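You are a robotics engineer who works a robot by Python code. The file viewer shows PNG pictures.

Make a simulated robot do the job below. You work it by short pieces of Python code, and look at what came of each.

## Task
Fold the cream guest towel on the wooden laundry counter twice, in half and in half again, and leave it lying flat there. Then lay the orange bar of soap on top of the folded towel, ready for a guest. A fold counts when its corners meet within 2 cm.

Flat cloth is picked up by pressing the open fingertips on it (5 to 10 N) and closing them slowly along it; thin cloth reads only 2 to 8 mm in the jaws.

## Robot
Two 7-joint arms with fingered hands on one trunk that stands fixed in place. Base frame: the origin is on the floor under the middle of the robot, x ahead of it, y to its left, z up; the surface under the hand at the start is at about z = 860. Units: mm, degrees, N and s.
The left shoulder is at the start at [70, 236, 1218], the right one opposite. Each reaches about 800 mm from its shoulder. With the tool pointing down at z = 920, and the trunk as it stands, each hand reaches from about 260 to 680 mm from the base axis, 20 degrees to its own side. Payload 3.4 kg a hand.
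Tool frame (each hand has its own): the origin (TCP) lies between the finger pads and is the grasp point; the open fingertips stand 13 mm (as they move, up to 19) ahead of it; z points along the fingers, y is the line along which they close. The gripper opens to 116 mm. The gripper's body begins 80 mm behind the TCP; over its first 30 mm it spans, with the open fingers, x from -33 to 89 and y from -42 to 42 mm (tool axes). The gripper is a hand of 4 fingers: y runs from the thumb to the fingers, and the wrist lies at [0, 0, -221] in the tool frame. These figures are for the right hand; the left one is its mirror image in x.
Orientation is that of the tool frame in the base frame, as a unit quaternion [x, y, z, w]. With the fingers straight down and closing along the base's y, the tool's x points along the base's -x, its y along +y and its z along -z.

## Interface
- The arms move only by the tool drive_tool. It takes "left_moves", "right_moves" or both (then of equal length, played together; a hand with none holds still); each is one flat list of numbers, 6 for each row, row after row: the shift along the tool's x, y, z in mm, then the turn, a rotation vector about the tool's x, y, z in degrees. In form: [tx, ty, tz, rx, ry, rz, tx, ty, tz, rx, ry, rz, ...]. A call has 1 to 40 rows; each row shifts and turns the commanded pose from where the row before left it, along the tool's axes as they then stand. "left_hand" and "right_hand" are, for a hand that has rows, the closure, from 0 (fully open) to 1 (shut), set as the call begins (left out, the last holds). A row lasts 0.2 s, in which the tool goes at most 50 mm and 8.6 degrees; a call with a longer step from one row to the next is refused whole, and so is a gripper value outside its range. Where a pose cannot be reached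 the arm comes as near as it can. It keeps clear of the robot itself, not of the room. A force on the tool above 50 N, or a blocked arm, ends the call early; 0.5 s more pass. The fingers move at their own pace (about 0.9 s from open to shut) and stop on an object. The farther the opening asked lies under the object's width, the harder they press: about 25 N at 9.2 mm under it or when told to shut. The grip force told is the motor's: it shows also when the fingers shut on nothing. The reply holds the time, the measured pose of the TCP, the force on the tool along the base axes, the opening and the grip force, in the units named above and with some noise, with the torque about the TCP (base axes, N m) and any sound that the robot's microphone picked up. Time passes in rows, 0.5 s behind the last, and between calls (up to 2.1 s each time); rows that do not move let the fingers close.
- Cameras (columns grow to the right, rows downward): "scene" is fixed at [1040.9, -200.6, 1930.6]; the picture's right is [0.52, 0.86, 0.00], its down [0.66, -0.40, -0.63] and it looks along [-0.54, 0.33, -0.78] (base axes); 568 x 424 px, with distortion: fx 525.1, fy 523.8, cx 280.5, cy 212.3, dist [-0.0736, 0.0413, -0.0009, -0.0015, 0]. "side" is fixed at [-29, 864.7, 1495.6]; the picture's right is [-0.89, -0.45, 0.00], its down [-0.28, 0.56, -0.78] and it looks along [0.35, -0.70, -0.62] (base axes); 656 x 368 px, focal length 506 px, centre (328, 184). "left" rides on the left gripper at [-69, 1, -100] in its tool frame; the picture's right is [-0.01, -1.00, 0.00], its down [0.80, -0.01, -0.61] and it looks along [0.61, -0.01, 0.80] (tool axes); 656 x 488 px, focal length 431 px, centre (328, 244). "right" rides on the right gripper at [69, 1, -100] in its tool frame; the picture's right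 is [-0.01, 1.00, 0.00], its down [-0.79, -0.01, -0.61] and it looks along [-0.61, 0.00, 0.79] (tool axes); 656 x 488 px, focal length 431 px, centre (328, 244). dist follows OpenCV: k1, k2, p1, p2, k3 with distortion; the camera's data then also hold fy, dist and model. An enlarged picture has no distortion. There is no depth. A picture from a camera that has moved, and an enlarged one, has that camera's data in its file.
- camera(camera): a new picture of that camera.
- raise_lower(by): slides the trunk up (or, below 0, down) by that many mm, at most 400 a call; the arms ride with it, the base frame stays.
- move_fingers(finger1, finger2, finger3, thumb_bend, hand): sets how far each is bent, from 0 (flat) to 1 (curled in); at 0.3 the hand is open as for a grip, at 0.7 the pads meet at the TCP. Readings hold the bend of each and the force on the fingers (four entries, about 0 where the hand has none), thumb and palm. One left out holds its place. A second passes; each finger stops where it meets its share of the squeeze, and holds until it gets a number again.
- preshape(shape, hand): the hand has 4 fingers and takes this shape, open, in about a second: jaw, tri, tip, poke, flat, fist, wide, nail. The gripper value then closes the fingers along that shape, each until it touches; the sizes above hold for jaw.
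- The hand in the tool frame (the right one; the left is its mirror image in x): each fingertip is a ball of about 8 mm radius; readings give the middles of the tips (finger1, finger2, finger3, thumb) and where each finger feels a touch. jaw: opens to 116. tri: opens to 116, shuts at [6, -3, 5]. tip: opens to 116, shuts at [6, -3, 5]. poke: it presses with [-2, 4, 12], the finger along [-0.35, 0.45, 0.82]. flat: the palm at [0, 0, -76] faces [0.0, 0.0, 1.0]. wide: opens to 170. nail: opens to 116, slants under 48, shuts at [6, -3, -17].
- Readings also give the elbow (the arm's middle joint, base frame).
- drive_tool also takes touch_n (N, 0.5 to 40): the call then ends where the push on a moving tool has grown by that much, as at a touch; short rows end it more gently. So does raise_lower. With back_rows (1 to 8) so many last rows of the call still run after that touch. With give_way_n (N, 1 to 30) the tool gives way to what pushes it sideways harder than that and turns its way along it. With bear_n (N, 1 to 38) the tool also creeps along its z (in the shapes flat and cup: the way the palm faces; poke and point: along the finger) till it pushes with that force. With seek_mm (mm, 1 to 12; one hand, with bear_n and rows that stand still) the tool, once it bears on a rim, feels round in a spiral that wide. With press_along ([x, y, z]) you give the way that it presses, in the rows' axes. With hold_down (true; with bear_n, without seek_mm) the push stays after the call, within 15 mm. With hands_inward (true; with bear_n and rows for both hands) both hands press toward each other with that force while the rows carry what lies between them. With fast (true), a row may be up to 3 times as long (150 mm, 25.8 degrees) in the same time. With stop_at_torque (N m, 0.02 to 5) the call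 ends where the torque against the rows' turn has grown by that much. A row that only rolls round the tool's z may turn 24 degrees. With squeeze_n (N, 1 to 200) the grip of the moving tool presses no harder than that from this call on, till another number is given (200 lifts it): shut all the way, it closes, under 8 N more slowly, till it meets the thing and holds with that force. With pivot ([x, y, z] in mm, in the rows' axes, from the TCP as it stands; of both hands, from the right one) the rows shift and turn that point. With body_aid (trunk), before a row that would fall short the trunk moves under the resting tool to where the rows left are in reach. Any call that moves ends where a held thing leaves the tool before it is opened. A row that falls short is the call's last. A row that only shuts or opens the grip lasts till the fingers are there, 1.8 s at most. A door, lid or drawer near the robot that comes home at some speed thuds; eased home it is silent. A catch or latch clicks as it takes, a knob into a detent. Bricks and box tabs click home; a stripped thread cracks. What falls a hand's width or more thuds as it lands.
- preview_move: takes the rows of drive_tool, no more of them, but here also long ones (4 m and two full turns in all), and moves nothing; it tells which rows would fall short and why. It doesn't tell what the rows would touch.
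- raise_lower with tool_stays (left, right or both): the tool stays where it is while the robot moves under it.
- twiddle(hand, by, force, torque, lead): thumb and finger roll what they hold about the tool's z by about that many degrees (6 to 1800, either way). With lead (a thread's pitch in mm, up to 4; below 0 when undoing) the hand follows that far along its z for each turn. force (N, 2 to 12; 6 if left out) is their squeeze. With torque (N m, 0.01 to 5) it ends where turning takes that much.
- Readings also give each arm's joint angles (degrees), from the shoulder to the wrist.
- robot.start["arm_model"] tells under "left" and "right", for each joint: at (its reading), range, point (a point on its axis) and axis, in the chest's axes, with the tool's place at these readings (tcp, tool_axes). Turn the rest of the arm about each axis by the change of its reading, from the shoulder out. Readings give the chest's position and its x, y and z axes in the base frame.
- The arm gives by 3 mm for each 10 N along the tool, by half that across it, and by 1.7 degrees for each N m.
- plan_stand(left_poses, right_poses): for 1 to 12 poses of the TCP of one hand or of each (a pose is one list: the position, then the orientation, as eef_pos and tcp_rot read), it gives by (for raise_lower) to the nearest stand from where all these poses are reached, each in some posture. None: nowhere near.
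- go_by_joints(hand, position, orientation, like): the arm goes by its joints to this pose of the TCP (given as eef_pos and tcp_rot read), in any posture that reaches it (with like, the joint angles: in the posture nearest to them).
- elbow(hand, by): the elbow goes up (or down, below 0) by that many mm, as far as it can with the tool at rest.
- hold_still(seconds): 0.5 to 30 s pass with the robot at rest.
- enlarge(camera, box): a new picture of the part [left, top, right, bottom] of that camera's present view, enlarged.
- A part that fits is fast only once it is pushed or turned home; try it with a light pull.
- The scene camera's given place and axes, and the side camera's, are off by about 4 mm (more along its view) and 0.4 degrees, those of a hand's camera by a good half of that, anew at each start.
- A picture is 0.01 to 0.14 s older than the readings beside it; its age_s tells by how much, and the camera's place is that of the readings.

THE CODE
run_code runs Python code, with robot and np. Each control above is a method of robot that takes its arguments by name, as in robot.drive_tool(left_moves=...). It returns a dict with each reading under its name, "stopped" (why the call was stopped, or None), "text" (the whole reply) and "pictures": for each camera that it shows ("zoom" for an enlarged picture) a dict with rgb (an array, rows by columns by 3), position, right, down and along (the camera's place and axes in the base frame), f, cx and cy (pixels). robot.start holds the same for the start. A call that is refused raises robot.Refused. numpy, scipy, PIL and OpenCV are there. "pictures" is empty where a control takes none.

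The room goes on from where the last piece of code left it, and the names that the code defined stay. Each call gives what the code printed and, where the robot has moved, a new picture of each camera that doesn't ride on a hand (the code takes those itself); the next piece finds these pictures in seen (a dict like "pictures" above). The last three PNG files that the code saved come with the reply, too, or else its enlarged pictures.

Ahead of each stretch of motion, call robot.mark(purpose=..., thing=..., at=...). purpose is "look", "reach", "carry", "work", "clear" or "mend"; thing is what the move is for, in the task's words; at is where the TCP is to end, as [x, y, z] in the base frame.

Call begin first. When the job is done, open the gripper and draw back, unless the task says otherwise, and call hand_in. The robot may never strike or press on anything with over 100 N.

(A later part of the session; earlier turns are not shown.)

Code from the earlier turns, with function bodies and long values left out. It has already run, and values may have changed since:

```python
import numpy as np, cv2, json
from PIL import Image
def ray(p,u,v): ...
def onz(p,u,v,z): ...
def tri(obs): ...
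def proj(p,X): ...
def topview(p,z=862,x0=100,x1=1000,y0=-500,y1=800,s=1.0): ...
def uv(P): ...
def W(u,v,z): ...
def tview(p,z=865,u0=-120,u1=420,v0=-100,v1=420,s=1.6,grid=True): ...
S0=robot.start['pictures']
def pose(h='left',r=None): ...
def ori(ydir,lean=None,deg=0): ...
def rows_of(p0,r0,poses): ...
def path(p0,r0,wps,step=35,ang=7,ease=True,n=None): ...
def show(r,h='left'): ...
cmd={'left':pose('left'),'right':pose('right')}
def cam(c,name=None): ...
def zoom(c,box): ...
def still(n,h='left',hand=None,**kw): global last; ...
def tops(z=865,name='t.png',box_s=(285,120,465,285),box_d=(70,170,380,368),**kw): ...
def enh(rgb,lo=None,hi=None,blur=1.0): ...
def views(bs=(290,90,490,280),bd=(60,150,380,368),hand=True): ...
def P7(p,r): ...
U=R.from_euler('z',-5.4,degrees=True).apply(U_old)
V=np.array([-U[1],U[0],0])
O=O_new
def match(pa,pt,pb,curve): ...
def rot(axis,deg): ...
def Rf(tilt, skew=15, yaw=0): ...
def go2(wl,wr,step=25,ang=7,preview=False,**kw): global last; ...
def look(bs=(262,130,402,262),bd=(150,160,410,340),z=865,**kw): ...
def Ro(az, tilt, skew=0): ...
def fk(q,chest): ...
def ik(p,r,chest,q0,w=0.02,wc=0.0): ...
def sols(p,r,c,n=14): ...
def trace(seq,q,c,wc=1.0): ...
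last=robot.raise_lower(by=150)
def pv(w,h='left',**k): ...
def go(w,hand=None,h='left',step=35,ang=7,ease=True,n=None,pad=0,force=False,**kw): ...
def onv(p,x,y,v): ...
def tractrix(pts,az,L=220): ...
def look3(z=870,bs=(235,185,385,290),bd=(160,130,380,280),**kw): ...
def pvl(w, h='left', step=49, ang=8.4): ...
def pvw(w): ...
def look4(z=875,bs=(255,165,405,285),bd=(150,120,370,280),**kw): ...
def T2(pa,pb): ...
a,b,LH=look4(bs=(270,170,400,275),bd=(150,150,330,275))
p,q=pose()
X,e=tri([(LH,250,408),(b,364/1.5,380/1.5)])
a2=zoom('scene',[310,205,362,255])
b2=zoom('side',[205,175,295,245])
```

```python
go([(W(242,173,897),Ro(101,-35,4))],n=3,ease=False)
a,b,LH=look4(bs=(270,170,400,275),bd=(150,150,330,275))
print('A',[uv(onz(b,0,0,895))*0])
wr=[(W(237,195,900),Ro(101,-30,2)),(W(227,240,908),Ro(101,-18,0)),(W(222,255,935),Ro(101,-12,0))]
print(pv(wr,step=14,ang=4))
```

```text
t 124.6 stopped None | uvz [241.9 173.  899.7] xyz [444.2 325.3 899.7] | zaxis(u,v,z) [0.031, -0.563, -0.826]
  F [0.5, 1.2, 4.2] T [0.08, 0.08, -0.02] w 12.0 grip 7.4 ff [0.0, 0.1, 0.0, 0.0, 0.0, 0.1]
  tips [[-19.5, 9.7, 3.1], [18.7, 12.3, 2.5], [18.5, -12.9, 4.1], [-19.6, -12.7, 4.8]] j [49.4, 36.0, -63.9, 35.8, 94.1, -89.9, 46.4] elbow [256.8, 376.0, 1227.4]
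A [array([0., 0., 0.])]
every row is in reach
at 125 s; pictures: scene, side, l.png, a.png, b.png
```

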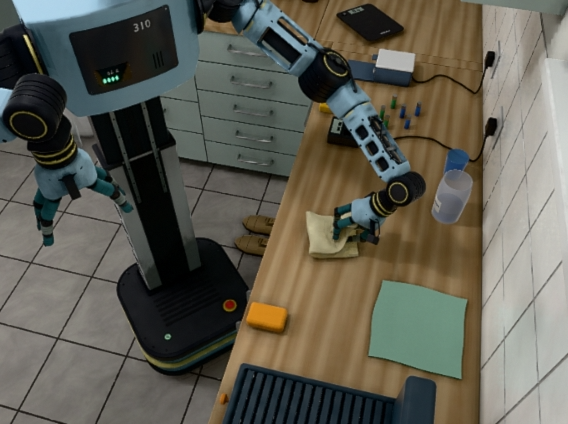

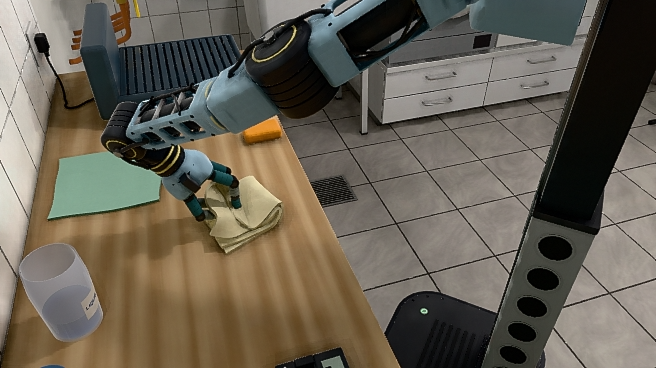

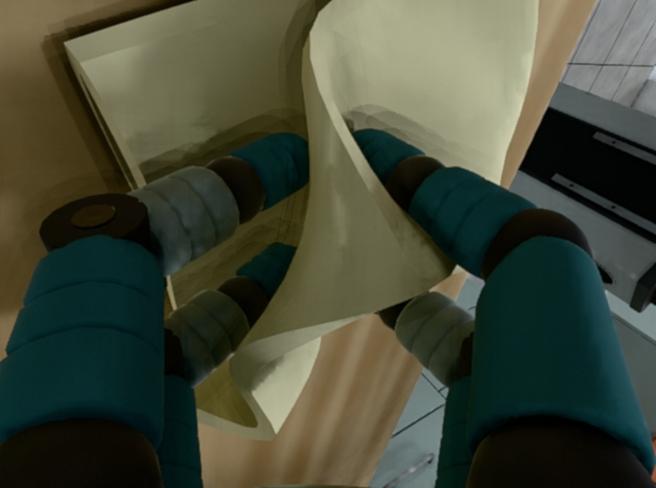

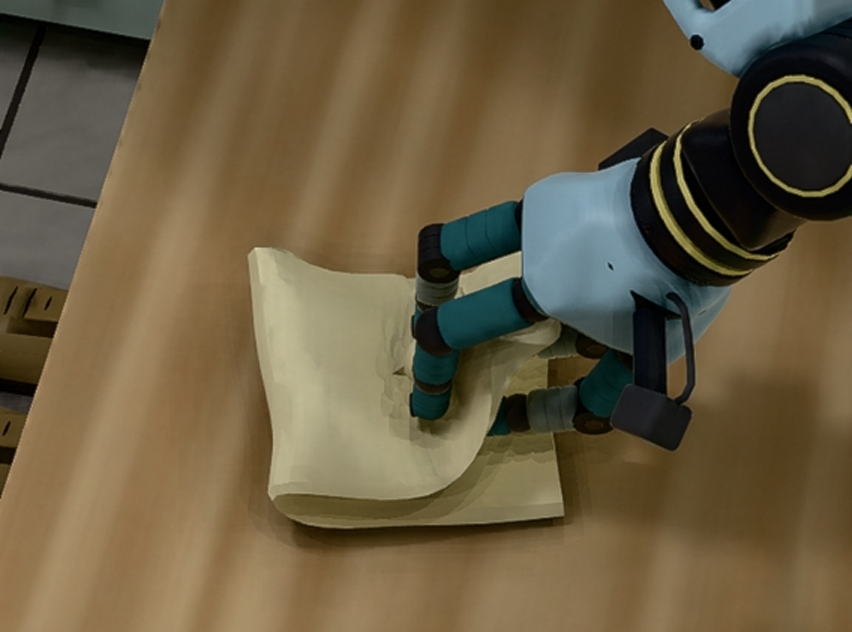

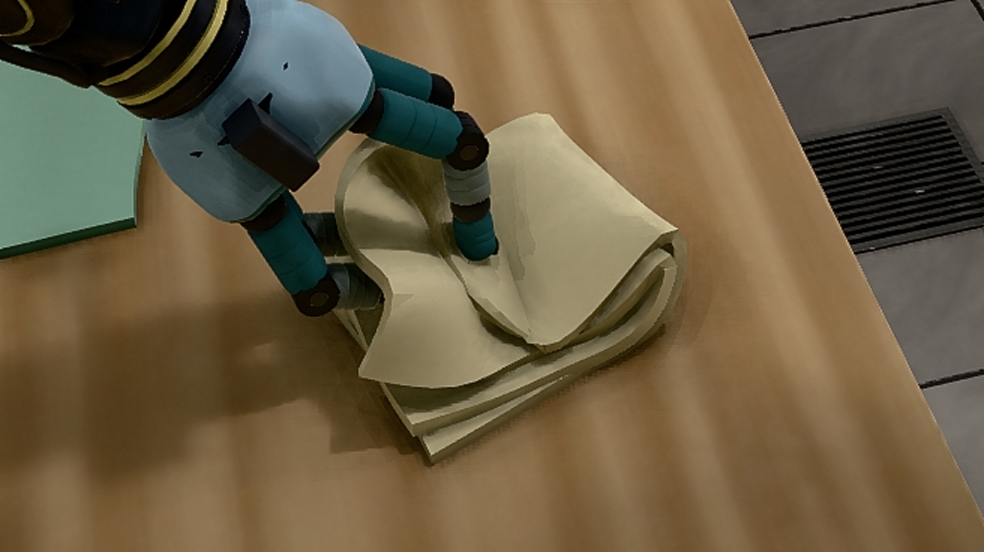

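```python
robot.mark(purpose='clear',thing='cream guest towel',at=W(222,255,935).tolist())
wr=[(W(238,192,903),Ro(101,-30,2)),(W(227,240,908),Ro(101,-18,0)),(W(222,255,935),Ro(101,-12,0))]
go(wr,hand=0.76,step=14,ang=4)
a,b,LH=look4(bs=(290,190,380,275),bd=(180,165,310,262))
```

```text
t 127.3 stopped None | uvz [222.5 252.9 934.7] xyz [486.6 395.8 934.7] | zaxis(u,v,z) [0.035, -0.191, -0.981]
  F [1.0, -1.1, 0.0] T [0.01, 0.04, -0.02] w 27.7 grip 0.1 ff [0.1, 0.0, 0.0, 0.0, 0.0, 0.2]
  tips [[-19.0, 21.9, 5.6], [18.7, 22.8, 4.6], [19.6, -22.0, 4.5], [-17.6, -22.2, 5.7]] j [49.3, 52.1, -63.9, 61.4, 82.3, -77.6, 60.1] elbow [219.9, 436.1, 1255.5]
at 127 s; pictures: scene, side, l.png, a.png, b.png
```

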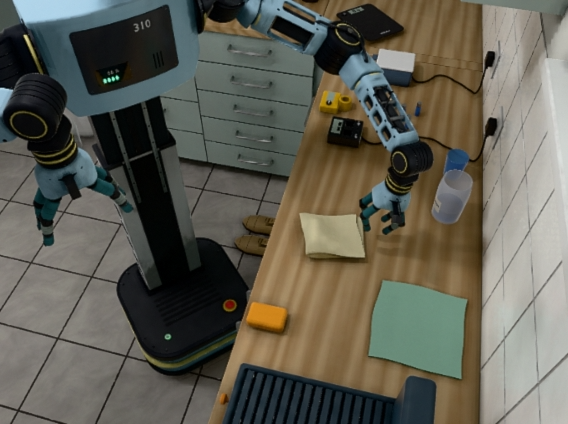

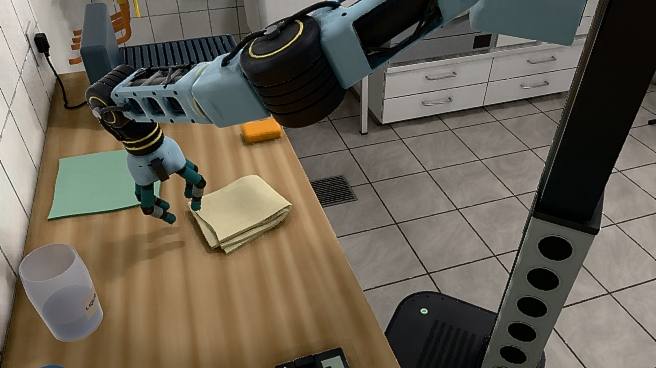

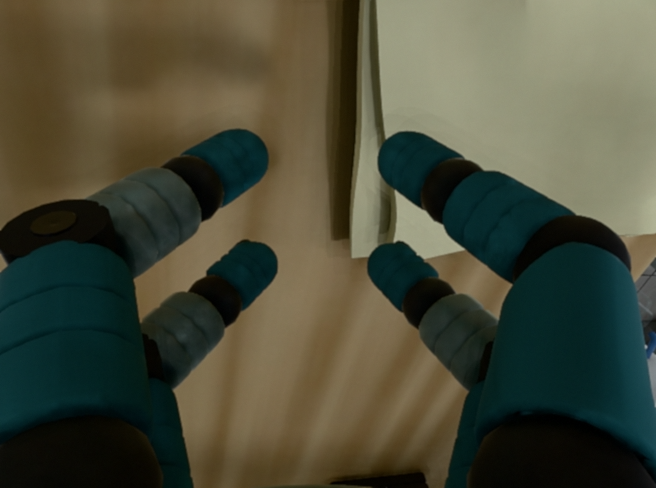

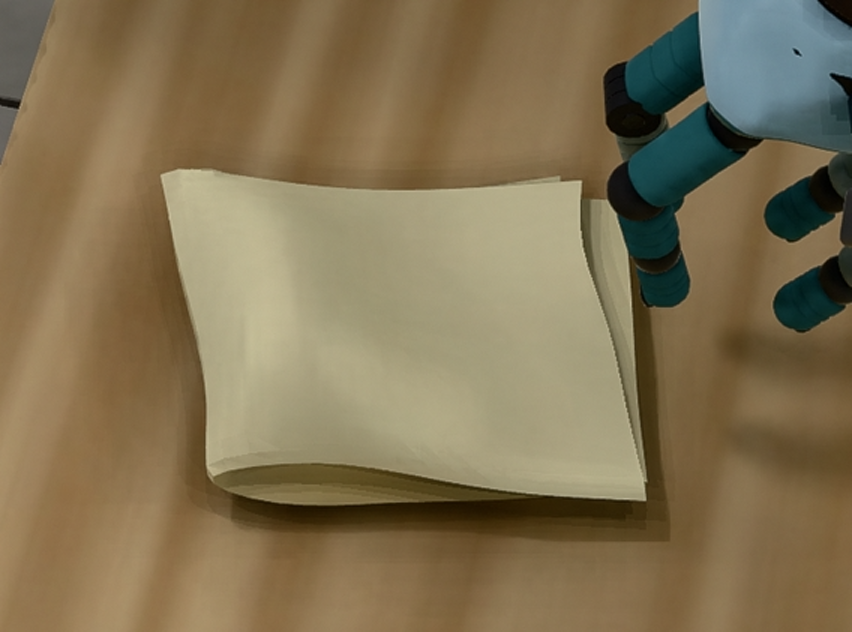

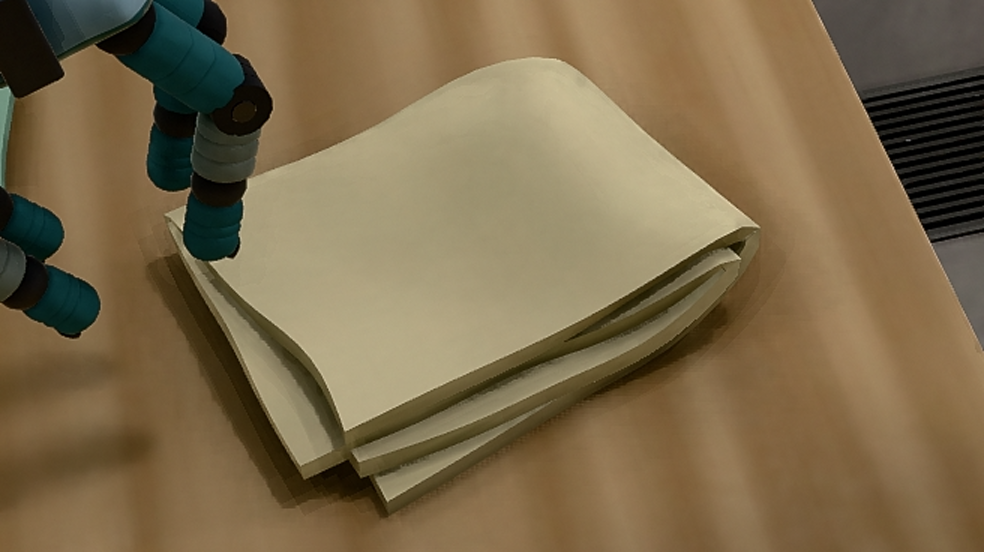

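```python
Bc=tri([(a,581/1.5,182/1.5),(b,345/1.5,431/1.5)]);print('B',uv(Bc[0]),Bc[1])
Ac=tri([(LH,352,257),(b,300/1.5,466/1.5)]);print('A',uv(Ac[0]),Ac[1])
Cc=tri([(a,560/1.5,178/1.5),(b,387/1.5,503/1.5)]);print('C',uv(Cc[0]),Cc[1])
for nm,pt,z in (('B',(345,431),883),('A',(300,466),876),('D',(358,463),871),('C',(387,503),865.5)): print(nm,'side only',uv(onz(b,pt[0]/1.5,pt[1]/1.5,z)))
print('fold-side top corner',T2((645,498),(166,214)))
print('loop free',T2((163,174),(757,229)),'loop fold side',T2((208,470),(562,62)))
b2=zoom('side',[195,220,255,262]);Image.fromarray(cv2.resize(b2['rgb'],None,fx=1.5,fy=1.5,interpolation=cv2.INTER_CUBIC)).save('b.png')
Image.fromarray(np.hstack([tview(q,878,u0=120,u1=350,v0=30,v1=280,s=2.6) for q in (a,b,LH)])).save('t.png')
```

```text
B [167.7 205.4 882.8] [1.8219868475413072, 1.8219868475412115]
A [165.1 218.  875.5] [0.46902824031253415, 0.4690282403125276]
C [152.4 197.7 864.4] [1.8304041232479162, 1.8304041232479134]
B side only [167.5 203.5 883. ]
A side only [164.3 218.4 876. ]
D side only [165.2 201.6 871. ]
C side only [151.3 195.9 865.5]
fold-side top corner (array([291.4, 245.2, 878.8]), 2.0)
loop free (array([206.2,  65.7, 892.6]), 1.1) loop fold side (array([319.6, 105.2, 886.8]), 1.6)
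at 127 s; pictures: b.png, t.png
```

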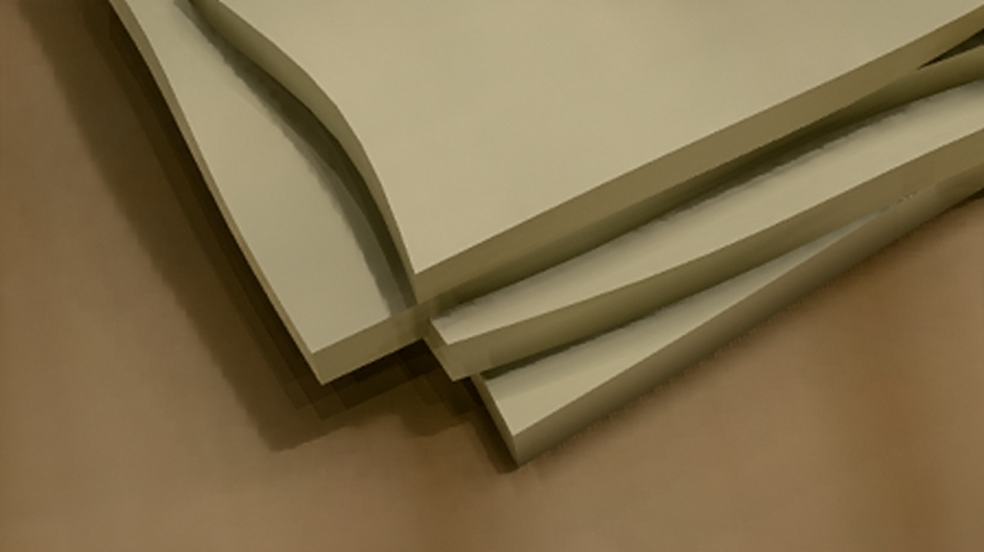

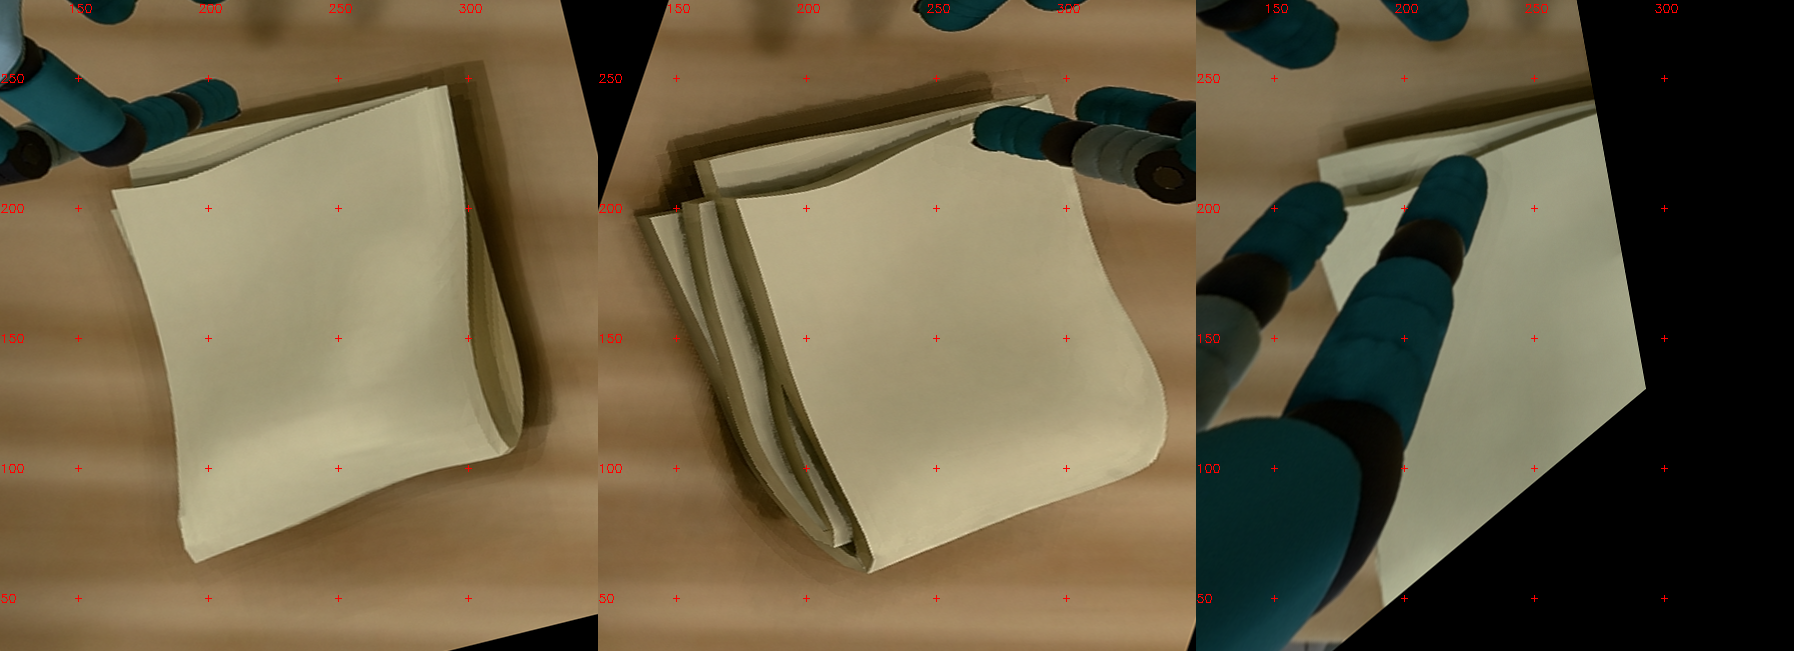

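```python
dp=np.cos(np.radians(-32))*U+np.sin(np.radians(-32))*V
Rp=rot(dp,7)*Ro(148,-33)
tipsL=np.array([[-19,33,4.8],[19,33,4.8]])
mid=W(173,197,872)
Pf=mid-Rp.apply(tipsL.mean(0))
print('final tips',[uv(Pf+Rp.apply(t)) for t in tipsL],'upper',[uv(Pf+Rp.apply(t*[1,-1,1])) for t in tipsL],uv(Pf))
wa=[(W(185,245,938),Ro(120,-20)),(Pf-38*dp+[0,0,22],rot(dp,5)*Ro(145,-31)),(Pf-33*dp+[0,0,2],Rp)]
print(pv(wa+[(Pf,Rp)],step=20))
```

```text
final tips [array([183. , 213. , 874.3]), array([163. , 181. , 869.7])] upper [array([227.6, 179.9, 910. ]), array([207.6, 148. , 905.4])] [192.8 181.4 893.8]
every row is in reach
at 127 s; pictures: scene, side
```

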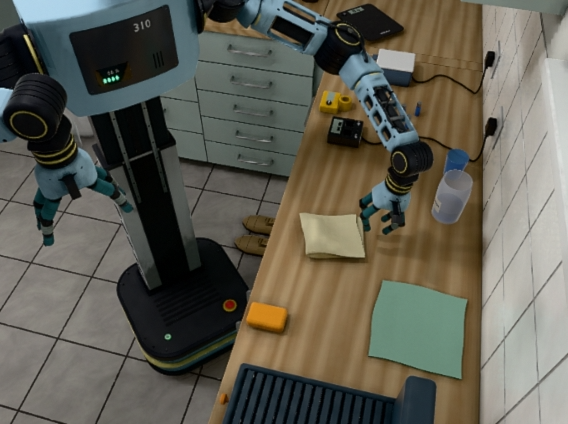

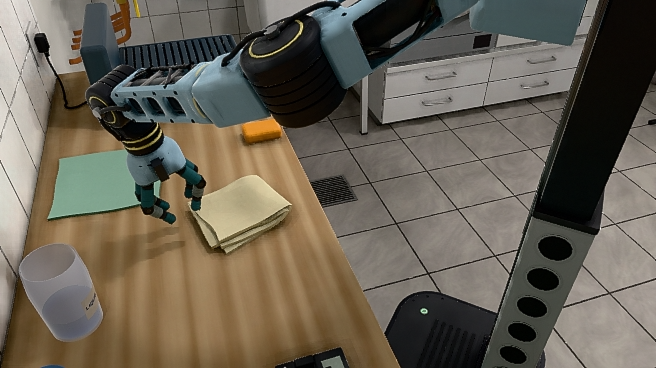

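```python
def dirv(az): return np.cos(np.radians(az))*U+np.sin(np.radians(az))*V
R1=Ro(101,-32);d1=dirv(-79)
mid=W(194,215.7,873.5)+(-6)*d1   # stop 6 mm short of flush, then look
P1=mid-R1.apply(tipsL.mean(0))
print([uv(P1+R1.apply(t)) for t in tipsL],uv(P1))
robot.mark(purpose='work',thing='cream guest towel',at=P1.tolist())
go([(P1-26*d1+[0,0,22],Ro(101,-26)),(P1-20*d1+[0,0,1],R1)],hand=0.57,step=16,ang=5)
p,q=pose();print([uv(p+q.apply(t)) for t in last['left_fingertips']])
corr=np.array([0,0,873.5-np.mean([(p+q.apply(t))[2] for t in last['left_fingertips'][:2]])+1])
print(corr)
go([(P1+corr,R1)],step=6)
p,q=pose();print([uv(p+q.apply(t)) for t in last['left_fingertips']])
def corners_look():
    a=zoom('scene',[290,190,380,275]);b=zoom('side',[195,205,275,262]);l=cam('left','l.png')
    Image.fromarray(cv2.resize(b['rgb'],None,fx=1.5,fy=1.5,interpolation=cv2.INTER_CUBIC)).save('b.png')
    Image.fromarray(cv2.resize(a['rgb'],None,fx=1.5,fy=1.5,interpolation=cv2.INTER_CUBIC)).save('a.png')
    return a,b,l
a,b,LH=corners_look()
```

```text
[array([211.5, 225.2, 873.5]), array([174.2, 218. , 873.5])] [197.7 196.6 895.1]
t 129.2 stopped None | uvz [194.2 215.1 896.8] xyz [439.9 388.8 896.8] | zaxis(u,v,z) [0.096, -0.509, -0.856]
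  F [0.2, -0.4, -0.3] T [-0.02, -0.01, 0.01] w 49.2 grip 0.1 ff [0.0, 0.0, 0.0, 0.1, 0.0, 0.1]
  tips [[-19.6, 33.2, 5.7], [18.7, 32.6, 4.4], [19.0, -33.2, 5.3], [-18.2, -33.6, 5.3]] j [47.8, 40.8, -60.6, 32.1, 94.3, -87.7, 37.9] elbow [246.4, 395.1, 1228.9]
[array([208.6, 243.8, 874.7]), array([171. , 236.7, 876.2]), array([181.5, 180.9, 909.5]), array([218.1, 187.6, 909.6])]
[ 0.   0.  -0.9]
t 130.7 stopped None | uvz [199.2 195.7 896.5] xyz [429.8 371.5 896.5] | zaxis(u,v,z) [0.098, -0.507, -0.857]
  F [0.0, 0.5, -0.4] T [-0.02, -0.02, 0.01] w 49.2 grip 0.0 ff [0.0, 0.0, 0.0, 0.0, 0.1, 0.1]
  tips [[-19.6, 33.2, 5.7], [18.7, 32.6, 4.4], [19.0, -33.2, 5.3], [-18.2, -33.6, 5.3]] j [43.4, 45.6, -59.7, 44.8, 95.1, -85.4, 44.7] elbow [225.1, 414.7, 1228.0]
[array([213.6, 224.4, 874.5]), array([175.9, 217.3, 875.9]), array([186.5, 161.5, 909.1]), array([223.1, 168.2, 909.3])]
at 131 s; pictures: scene, side, l.png, b.png, a.png
```

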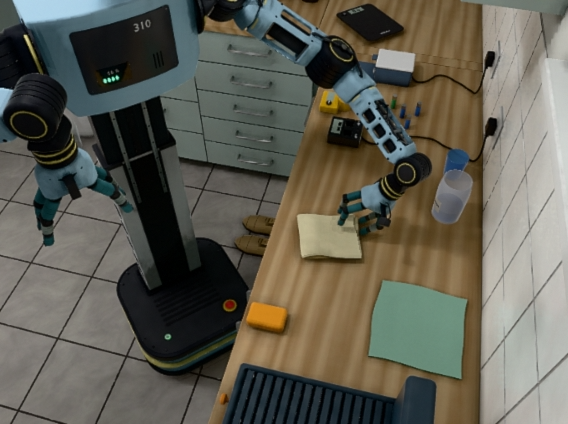

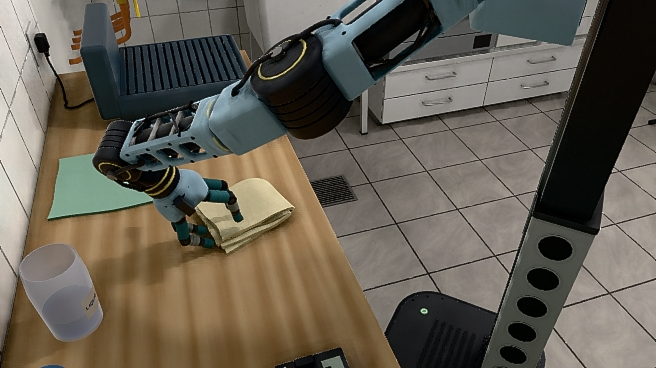

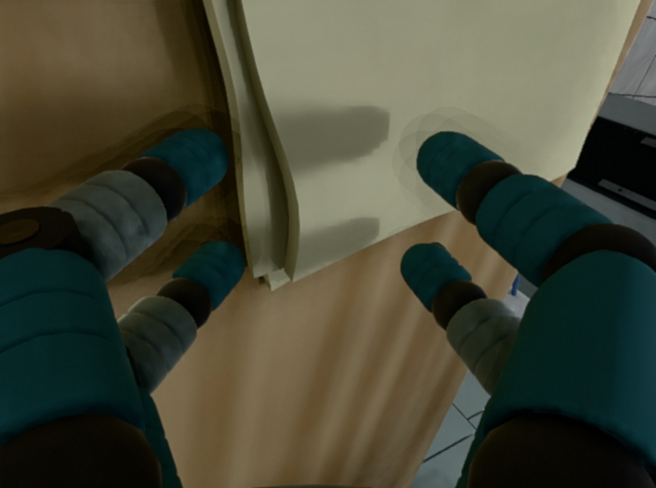

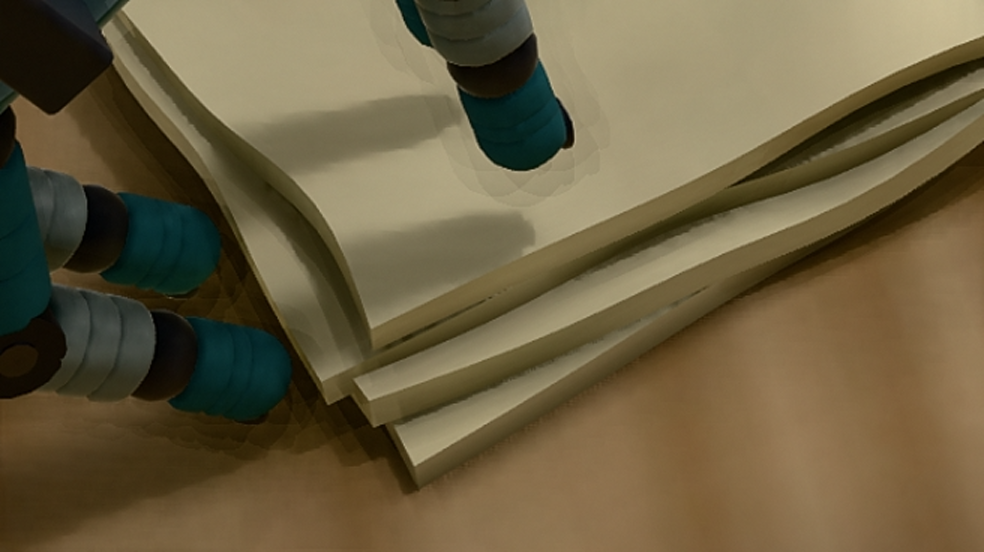

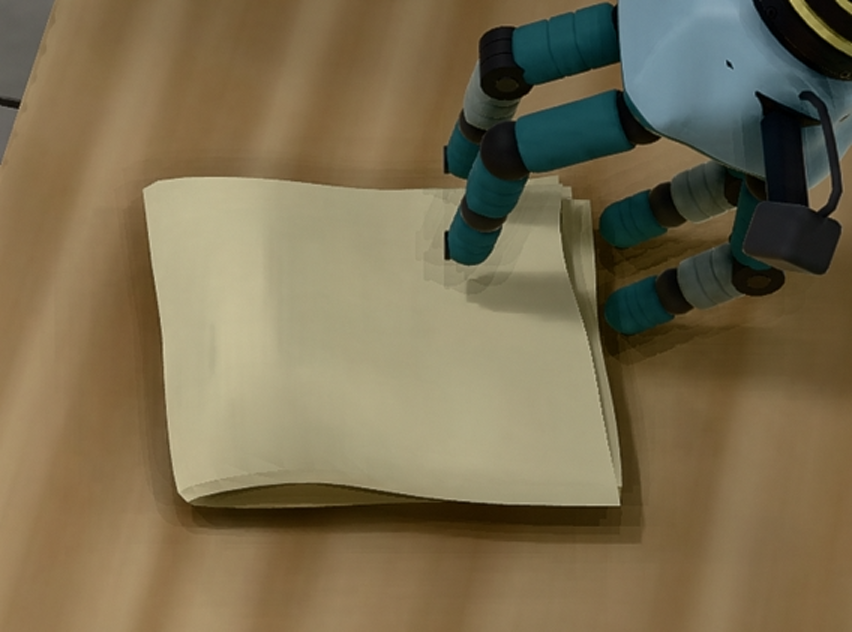

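```python
def S(pt,z): return uv(onz(b,pt[0]/1.5,pt[1]/1.5,z))
def TT(pa,pb):
    x,e=tri([(a,pa[0]/1.5,pa[1]/1.5),(b,pb[0]/1.5,pb[1]/1.5)]);return uv(x),round(e[0],1)
print('A',TT((590,200),(325,383)),'D',TT((570,186),(369,401)),'C',TT((558,177),(415,466)),'B',TT((560,184),(372,332)))
for nm,pl,pb in (('B',(292,281),(372,332)),('A',(254,277),(325,383))):
    x,e=tri([(LH,*pl),(b,pb[0]/1.5,pb[1]/1.5)]);print(nm,'hand+side',uv(x),e)
pts={'B':S((372,332),882),'A':S((325,383),876),'D':S((369,401),871),'C':S((415,466),865.5)}
for k in pts: print(k,pts[k],[round(float(np.linalg.norm((pts[k]-pts[j])[:2])),1) for j in pts])
print('fold-side top',uv(onz(a,618/1.5,503/1.5,879)))
```

```text
A (array([168. , 209.2, 874.4]), 2.2) D (array([162.4, 202. , 873.1]), 1.6) C (array([152.4, 196.8, 864.8]), 1.9) B (array([169.8, 198.8, 882.3]), 1.4)
B hand+side [168.1 196.7 884.4] [0.8168134403837938, 0.8168134403839441]
A hand+side [166.3 206.5 876.4] [0.5683264133271144, 0.5683264133271209]
B [170.1 197.4 882. ] [0.0, 10.4, 6.3, 18.6]
A [166.4 207.1 876. ] [10.4, 0.0, 7.1, 19.0]
D [164.6 200.2 871. ] [6.3, 7.1, 0.0, 13.9]
C [151.7 195.  865.5] [18.6, 19.0, 13.9, 0.0]
fold-side top [295.6 238.8 879. ]
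at 131 s; pictures: none, as the robot has not moved
```

```python
R2=Ro(193,-32);d2=dirv(13)
mid=W(163.5,167,869.6)
P2=mid-R2.apply(tipsL.mean(0))
print([uv(P2+R2.apply(t)) for t in tipsL],uv(P2))
robot.mark(purpose='work',thing='cream guest towel',at=P2.tolist())
p,q=cmd['left']
go([(p-12*d1+[0,0,12],Ro(106,-31)),(W(170,200,920),Ro(148,-30)),(P2-28*d2+[0,0,16],Ro(186,-32)),(P2-25*d2+[0,0,2],R2)],step=18,ang=7.5)
p,q=pose();tp=[p+q.apply(t) for t in last['left_fingertips']];print([uv(t) for t in tp])
err=np.mean(tp[:2],0)-(mid-25*d2);print('err',uv(err+O))
a,b,LH=corners_look()
```

```text
[array([159.2, 185.5, 869.6]), array([167.8, 148.5, 869.6])] [188.3 172.7 891.2]
t 134.4 stopped None | uvz [164.5 167.2 895.4] xyz [385.1 375.6 895.4] | zaxis(u,v,z) [0.514, 0.135, -0.847]
  F [-0.2, 0.8, -0.4] T [0.0, -0.03, 0.01] w 49.2 grip 0.0 ff [0.0, 0.0, 0.0, 0.0, 0.0, 0.1]
  tips [[-19.6, 33.2, 5.7], [18.7, 32.6, 4.4], [19.0, -33.2, 5.3], [-18.2, -33.6, 5.3]] j [10.8, 83.1, -62.3, 102.8, 69.7, -11.0, 172.3] elbow [96.5, 505.3, 1314.8]
[array([135.5, 180.8, 873.3]), array([144.1, 143.5, 874.1]), array([199.1, 155.6, 908.2]), array([190.9, 191.8, 909.1])]
err [0.7 0.8 4.1]
at 134 s; pictures: scene, side, l.png, b.png, a.png
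```

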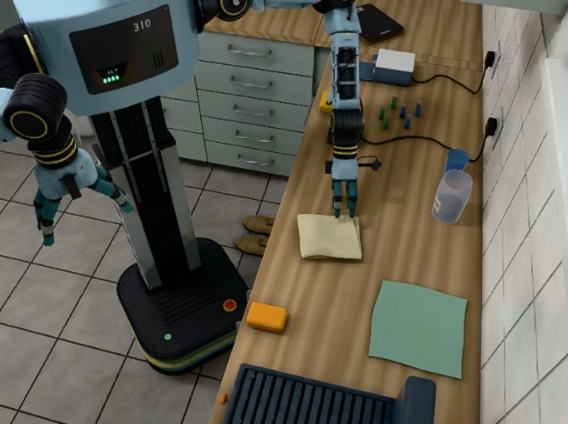

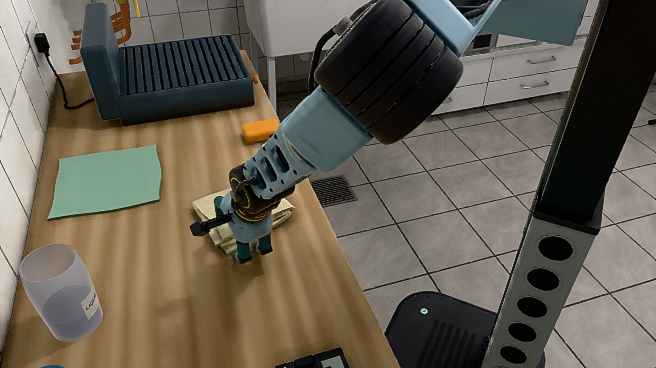

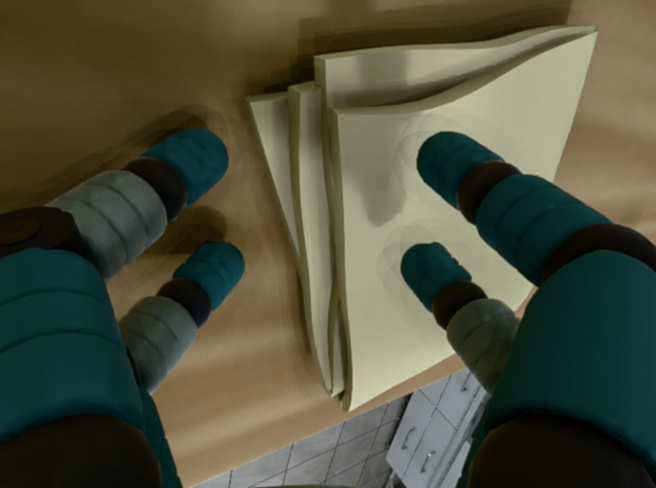

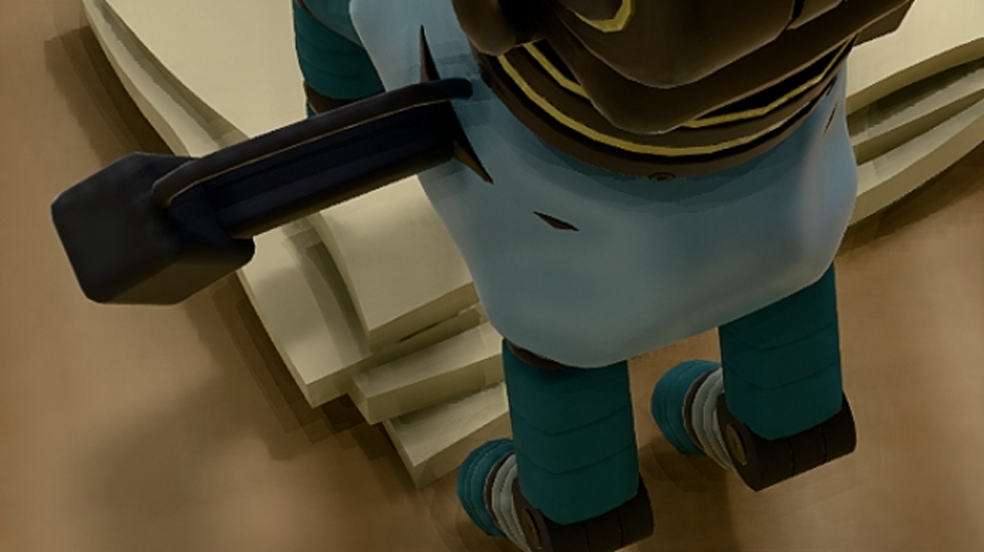

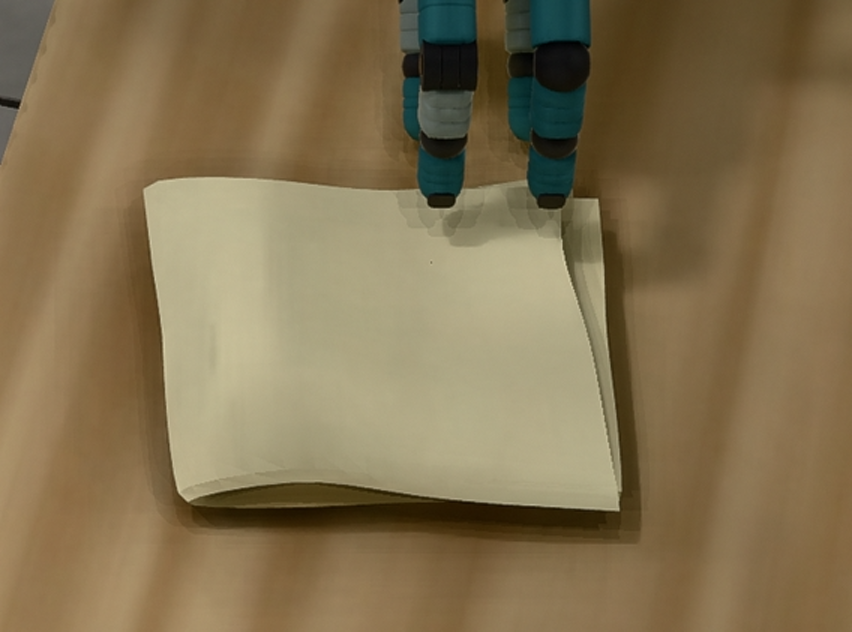

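```python
for nm,pt,z in (('C',(251,101),866),('D',(300,92),871.5),('A',(325,60),876.5),('B',(338,112),883)): print(nm,uv(onz(LH,*pt,z)))
for pt in [(275,170),(298,250)]: print('C edge',uv(onz(LH,*pt,866)))
for pt in [(299,150),(302,220),(308,290)]: print('D edge',uv(onz(LH,*pt,872)))
p,q=cmd['left']
go([(p+5*d2+1.5*dirv(103)+[0,0,-4.3],q),(p+24*d2+2*dirv(103)+[0,0,-4.3],q)],step=5)
p,q=pose();print([uv(p+q.apply(t)) for t in last['left_fingertips']])
a,b,LH=corners_look()
```

```text
C [149.9 191.8 866. ]
D [162.  196.5 871.5]
A [165.1 206.4 876.5]
B [168.  194.5 883. ]
C edge [160.6 170.7 866. ]
C edge [175.1 138.3 866. ]
D edge [164.5 179.6 872. ]
D edge [170.3 154.8 872. ]
D edge [179.1 123.1 872. ]
t 136.3 stopped None | uvz [187.1 174.7 890.2] xyz [406.5 365.1 890.2] | zaxis(u,v,z) [0.513, 0.131, -0.848]
  F [-0.7, 0.6, 2.7] T [0.0, 0.1, -0.02] w 49.8 grip 0.1 ff [0.0, 2.5, 0.0, 0.1, 0.0, 0.0]
  tips [[-19.7, 33.2, 4.4], [19.0, 33.1, 4.1], [19.0, -33.2, 5.3], [-18.2, -33.6, 5.3]] j [13.0, 78.6, -60.9, 100.1, 69.0, -15.3, 171.9] elbow [101.6, 497.4, 1294.9]
[array([157.5, 188.4, 869.2]), array([166.1, 150.7, 868.9]), array([221.7, 163.1, 903. ]), array([213.6, 199.4, 903.7])]
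at 136 s; pictures: scene, side, l.png, b.png, a.png
```

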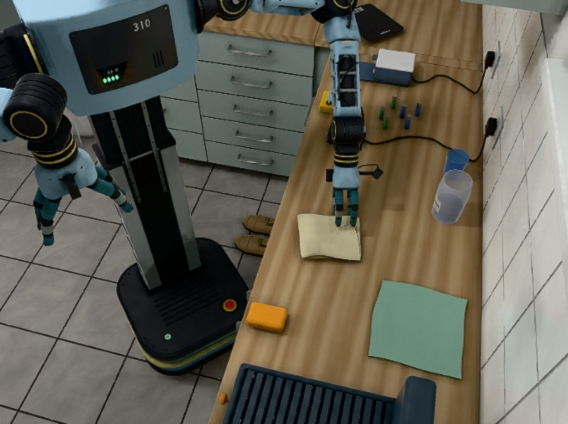

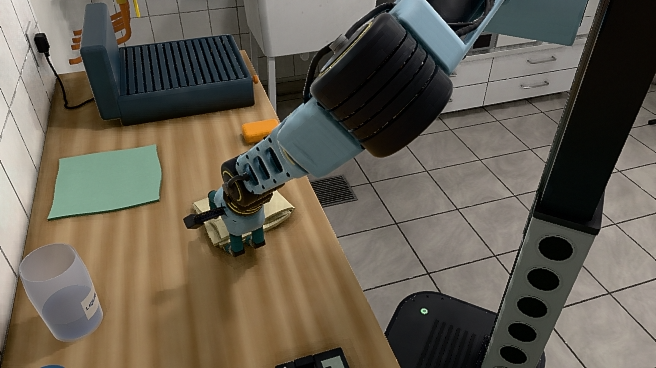

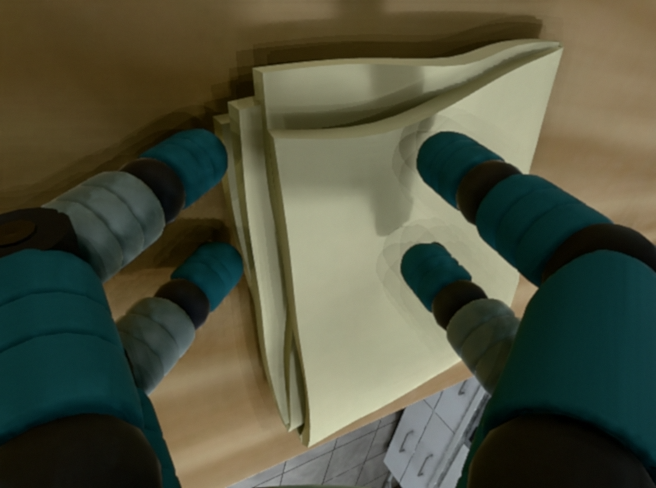

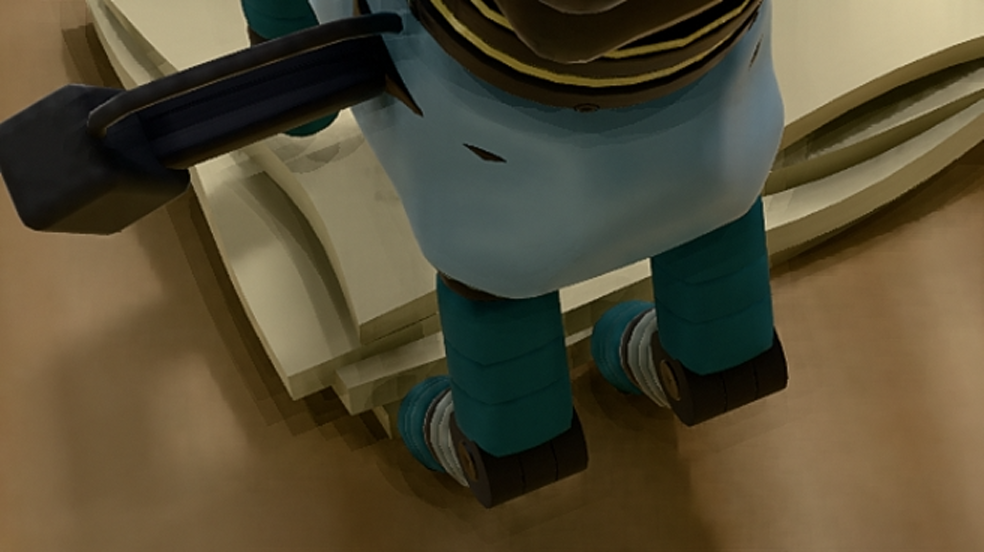

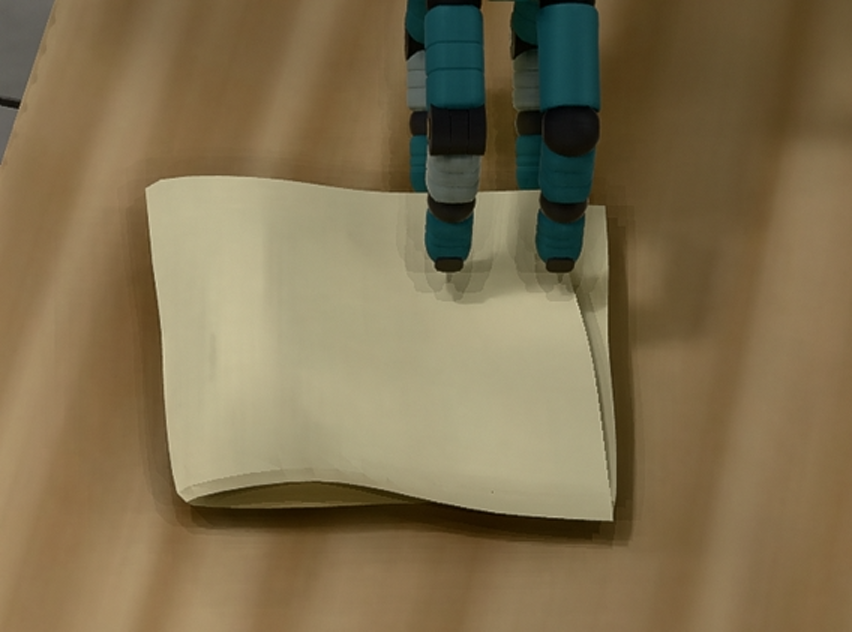

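```python
pts={nm:uv(onz(LH,*pt,z)) for nm,pt,z in (('C',(219,119),866),('D',(238,104),871.5),('A',(262,70),876.5),('B',(272,132),883))}
for k in pts: print(k,pts[k],[round(float(np.linalg.norm((pts[k]-pts[j])[:2])),1) for j in pts])
print('fold-side top',uv(onz(LH,561,47,879)),uv(onz(a,611/1.5,519/1.5,879)))
sa=zoom('scene',[235,292,300,342]);sb=zoom('side',[232,108,292,148])
Image.fromarray(sa['rgb']).save('a.png');Image.fromarray(sb['rgb']).save('b.png')
Image.fromarray(np.hstack([tview(q,888,u0=440,u1=570,v0=-10,v1=140,s=3.5) for q in (sa,sb,S0['right'])])).save('t.png')
```

```text
C [160.8 196.2 866. ] [0.0, 6.2, 16.2, 7.3]
D [163.4 201.8 871.5] [6.2, 0.0, 10.1, 5.5]
A [166.4 211.3 876.5] [16.2, 10.1, 0.0, 12.9]
B [167.8 198.5 883. ] [7.3, 5.5, 12.9, 0.0]
fold-side top [280.1 230.1 879. ] [302.4 237.5 879. ]
at 136 s; pictures: a.png, b.png, t.png
```

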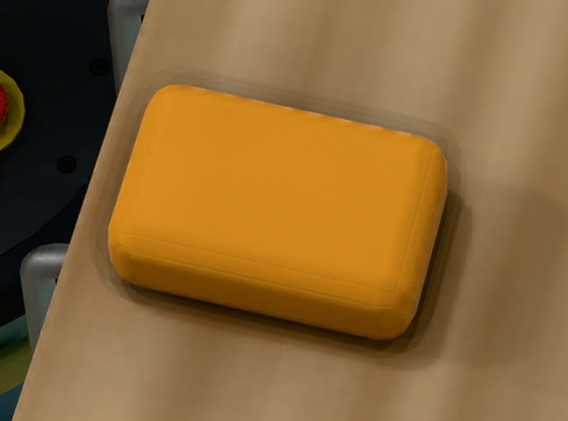

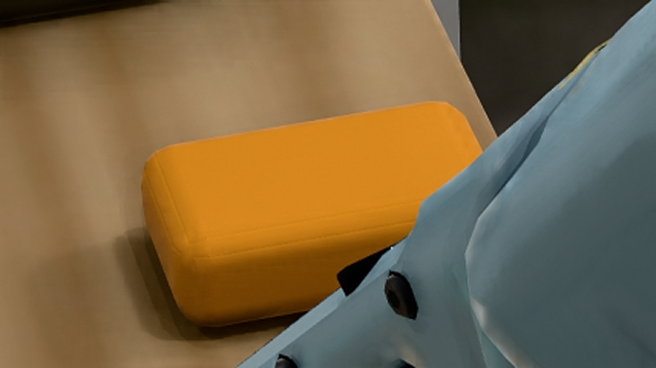

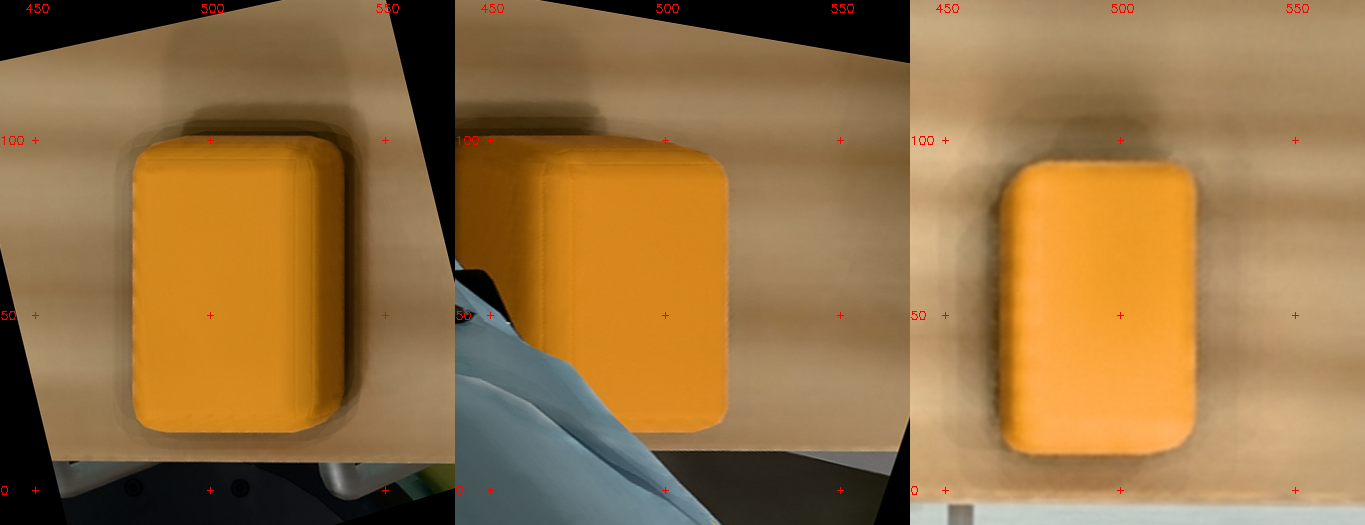

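```python
robot.mark(purpose='clear',thing='cream guest towel',at=W(175,160,935).tolist())
p,q=cmd['left']
go([(p-12*d2+[0,0,6],q),(W(178,160,936),Ro(188,-24))],step=14,ang=5)
a,b,LH=corners_look()
for az in (180,):
    w=[(W(330,110,965),Ro(184,-10)),(W(480,58,945),Ro(az,0)),(W(497,54,915),Ro(az,0))]
    print(az,pv(w),'|',pvl(w+[(W(497,54,880),Ro(az,0)),(W(470,65,940),Ro(az,0)),(W(270,140,945),Ro(194,0)),(W(246,146,905),Ro(196,0))],step=35))
```

```text
t 138.2 stopped None | uvz [178.2 158.  936. ] xyz [388.4 359.5 936. ] | zaxis(u,v,z) [0.402, 0.071, -0.913]
  F [-0.6, 0.3, 0.2] T [-0.02, -0.01, 0.0] w 49.7 grip 0.0 ff [0.0, 0.0, 0.1, 0.0, 0.0, 0.0]
  tips [[-19.6, 32.3, 5.4], [18.9, 33.0, 5.4], [19.0, -33.2, 5.3], [-18.2, -33.6, 5.3]] j [16.2, 86.1, -58.3, 110.7, 71.2, -29.0, 171.6] elbow [96.0, 507.4, 1330.9]
180 every row is in reach | every row is in reach
at 138 s; pictures: scene, side, l.png, b.png, a.png
```

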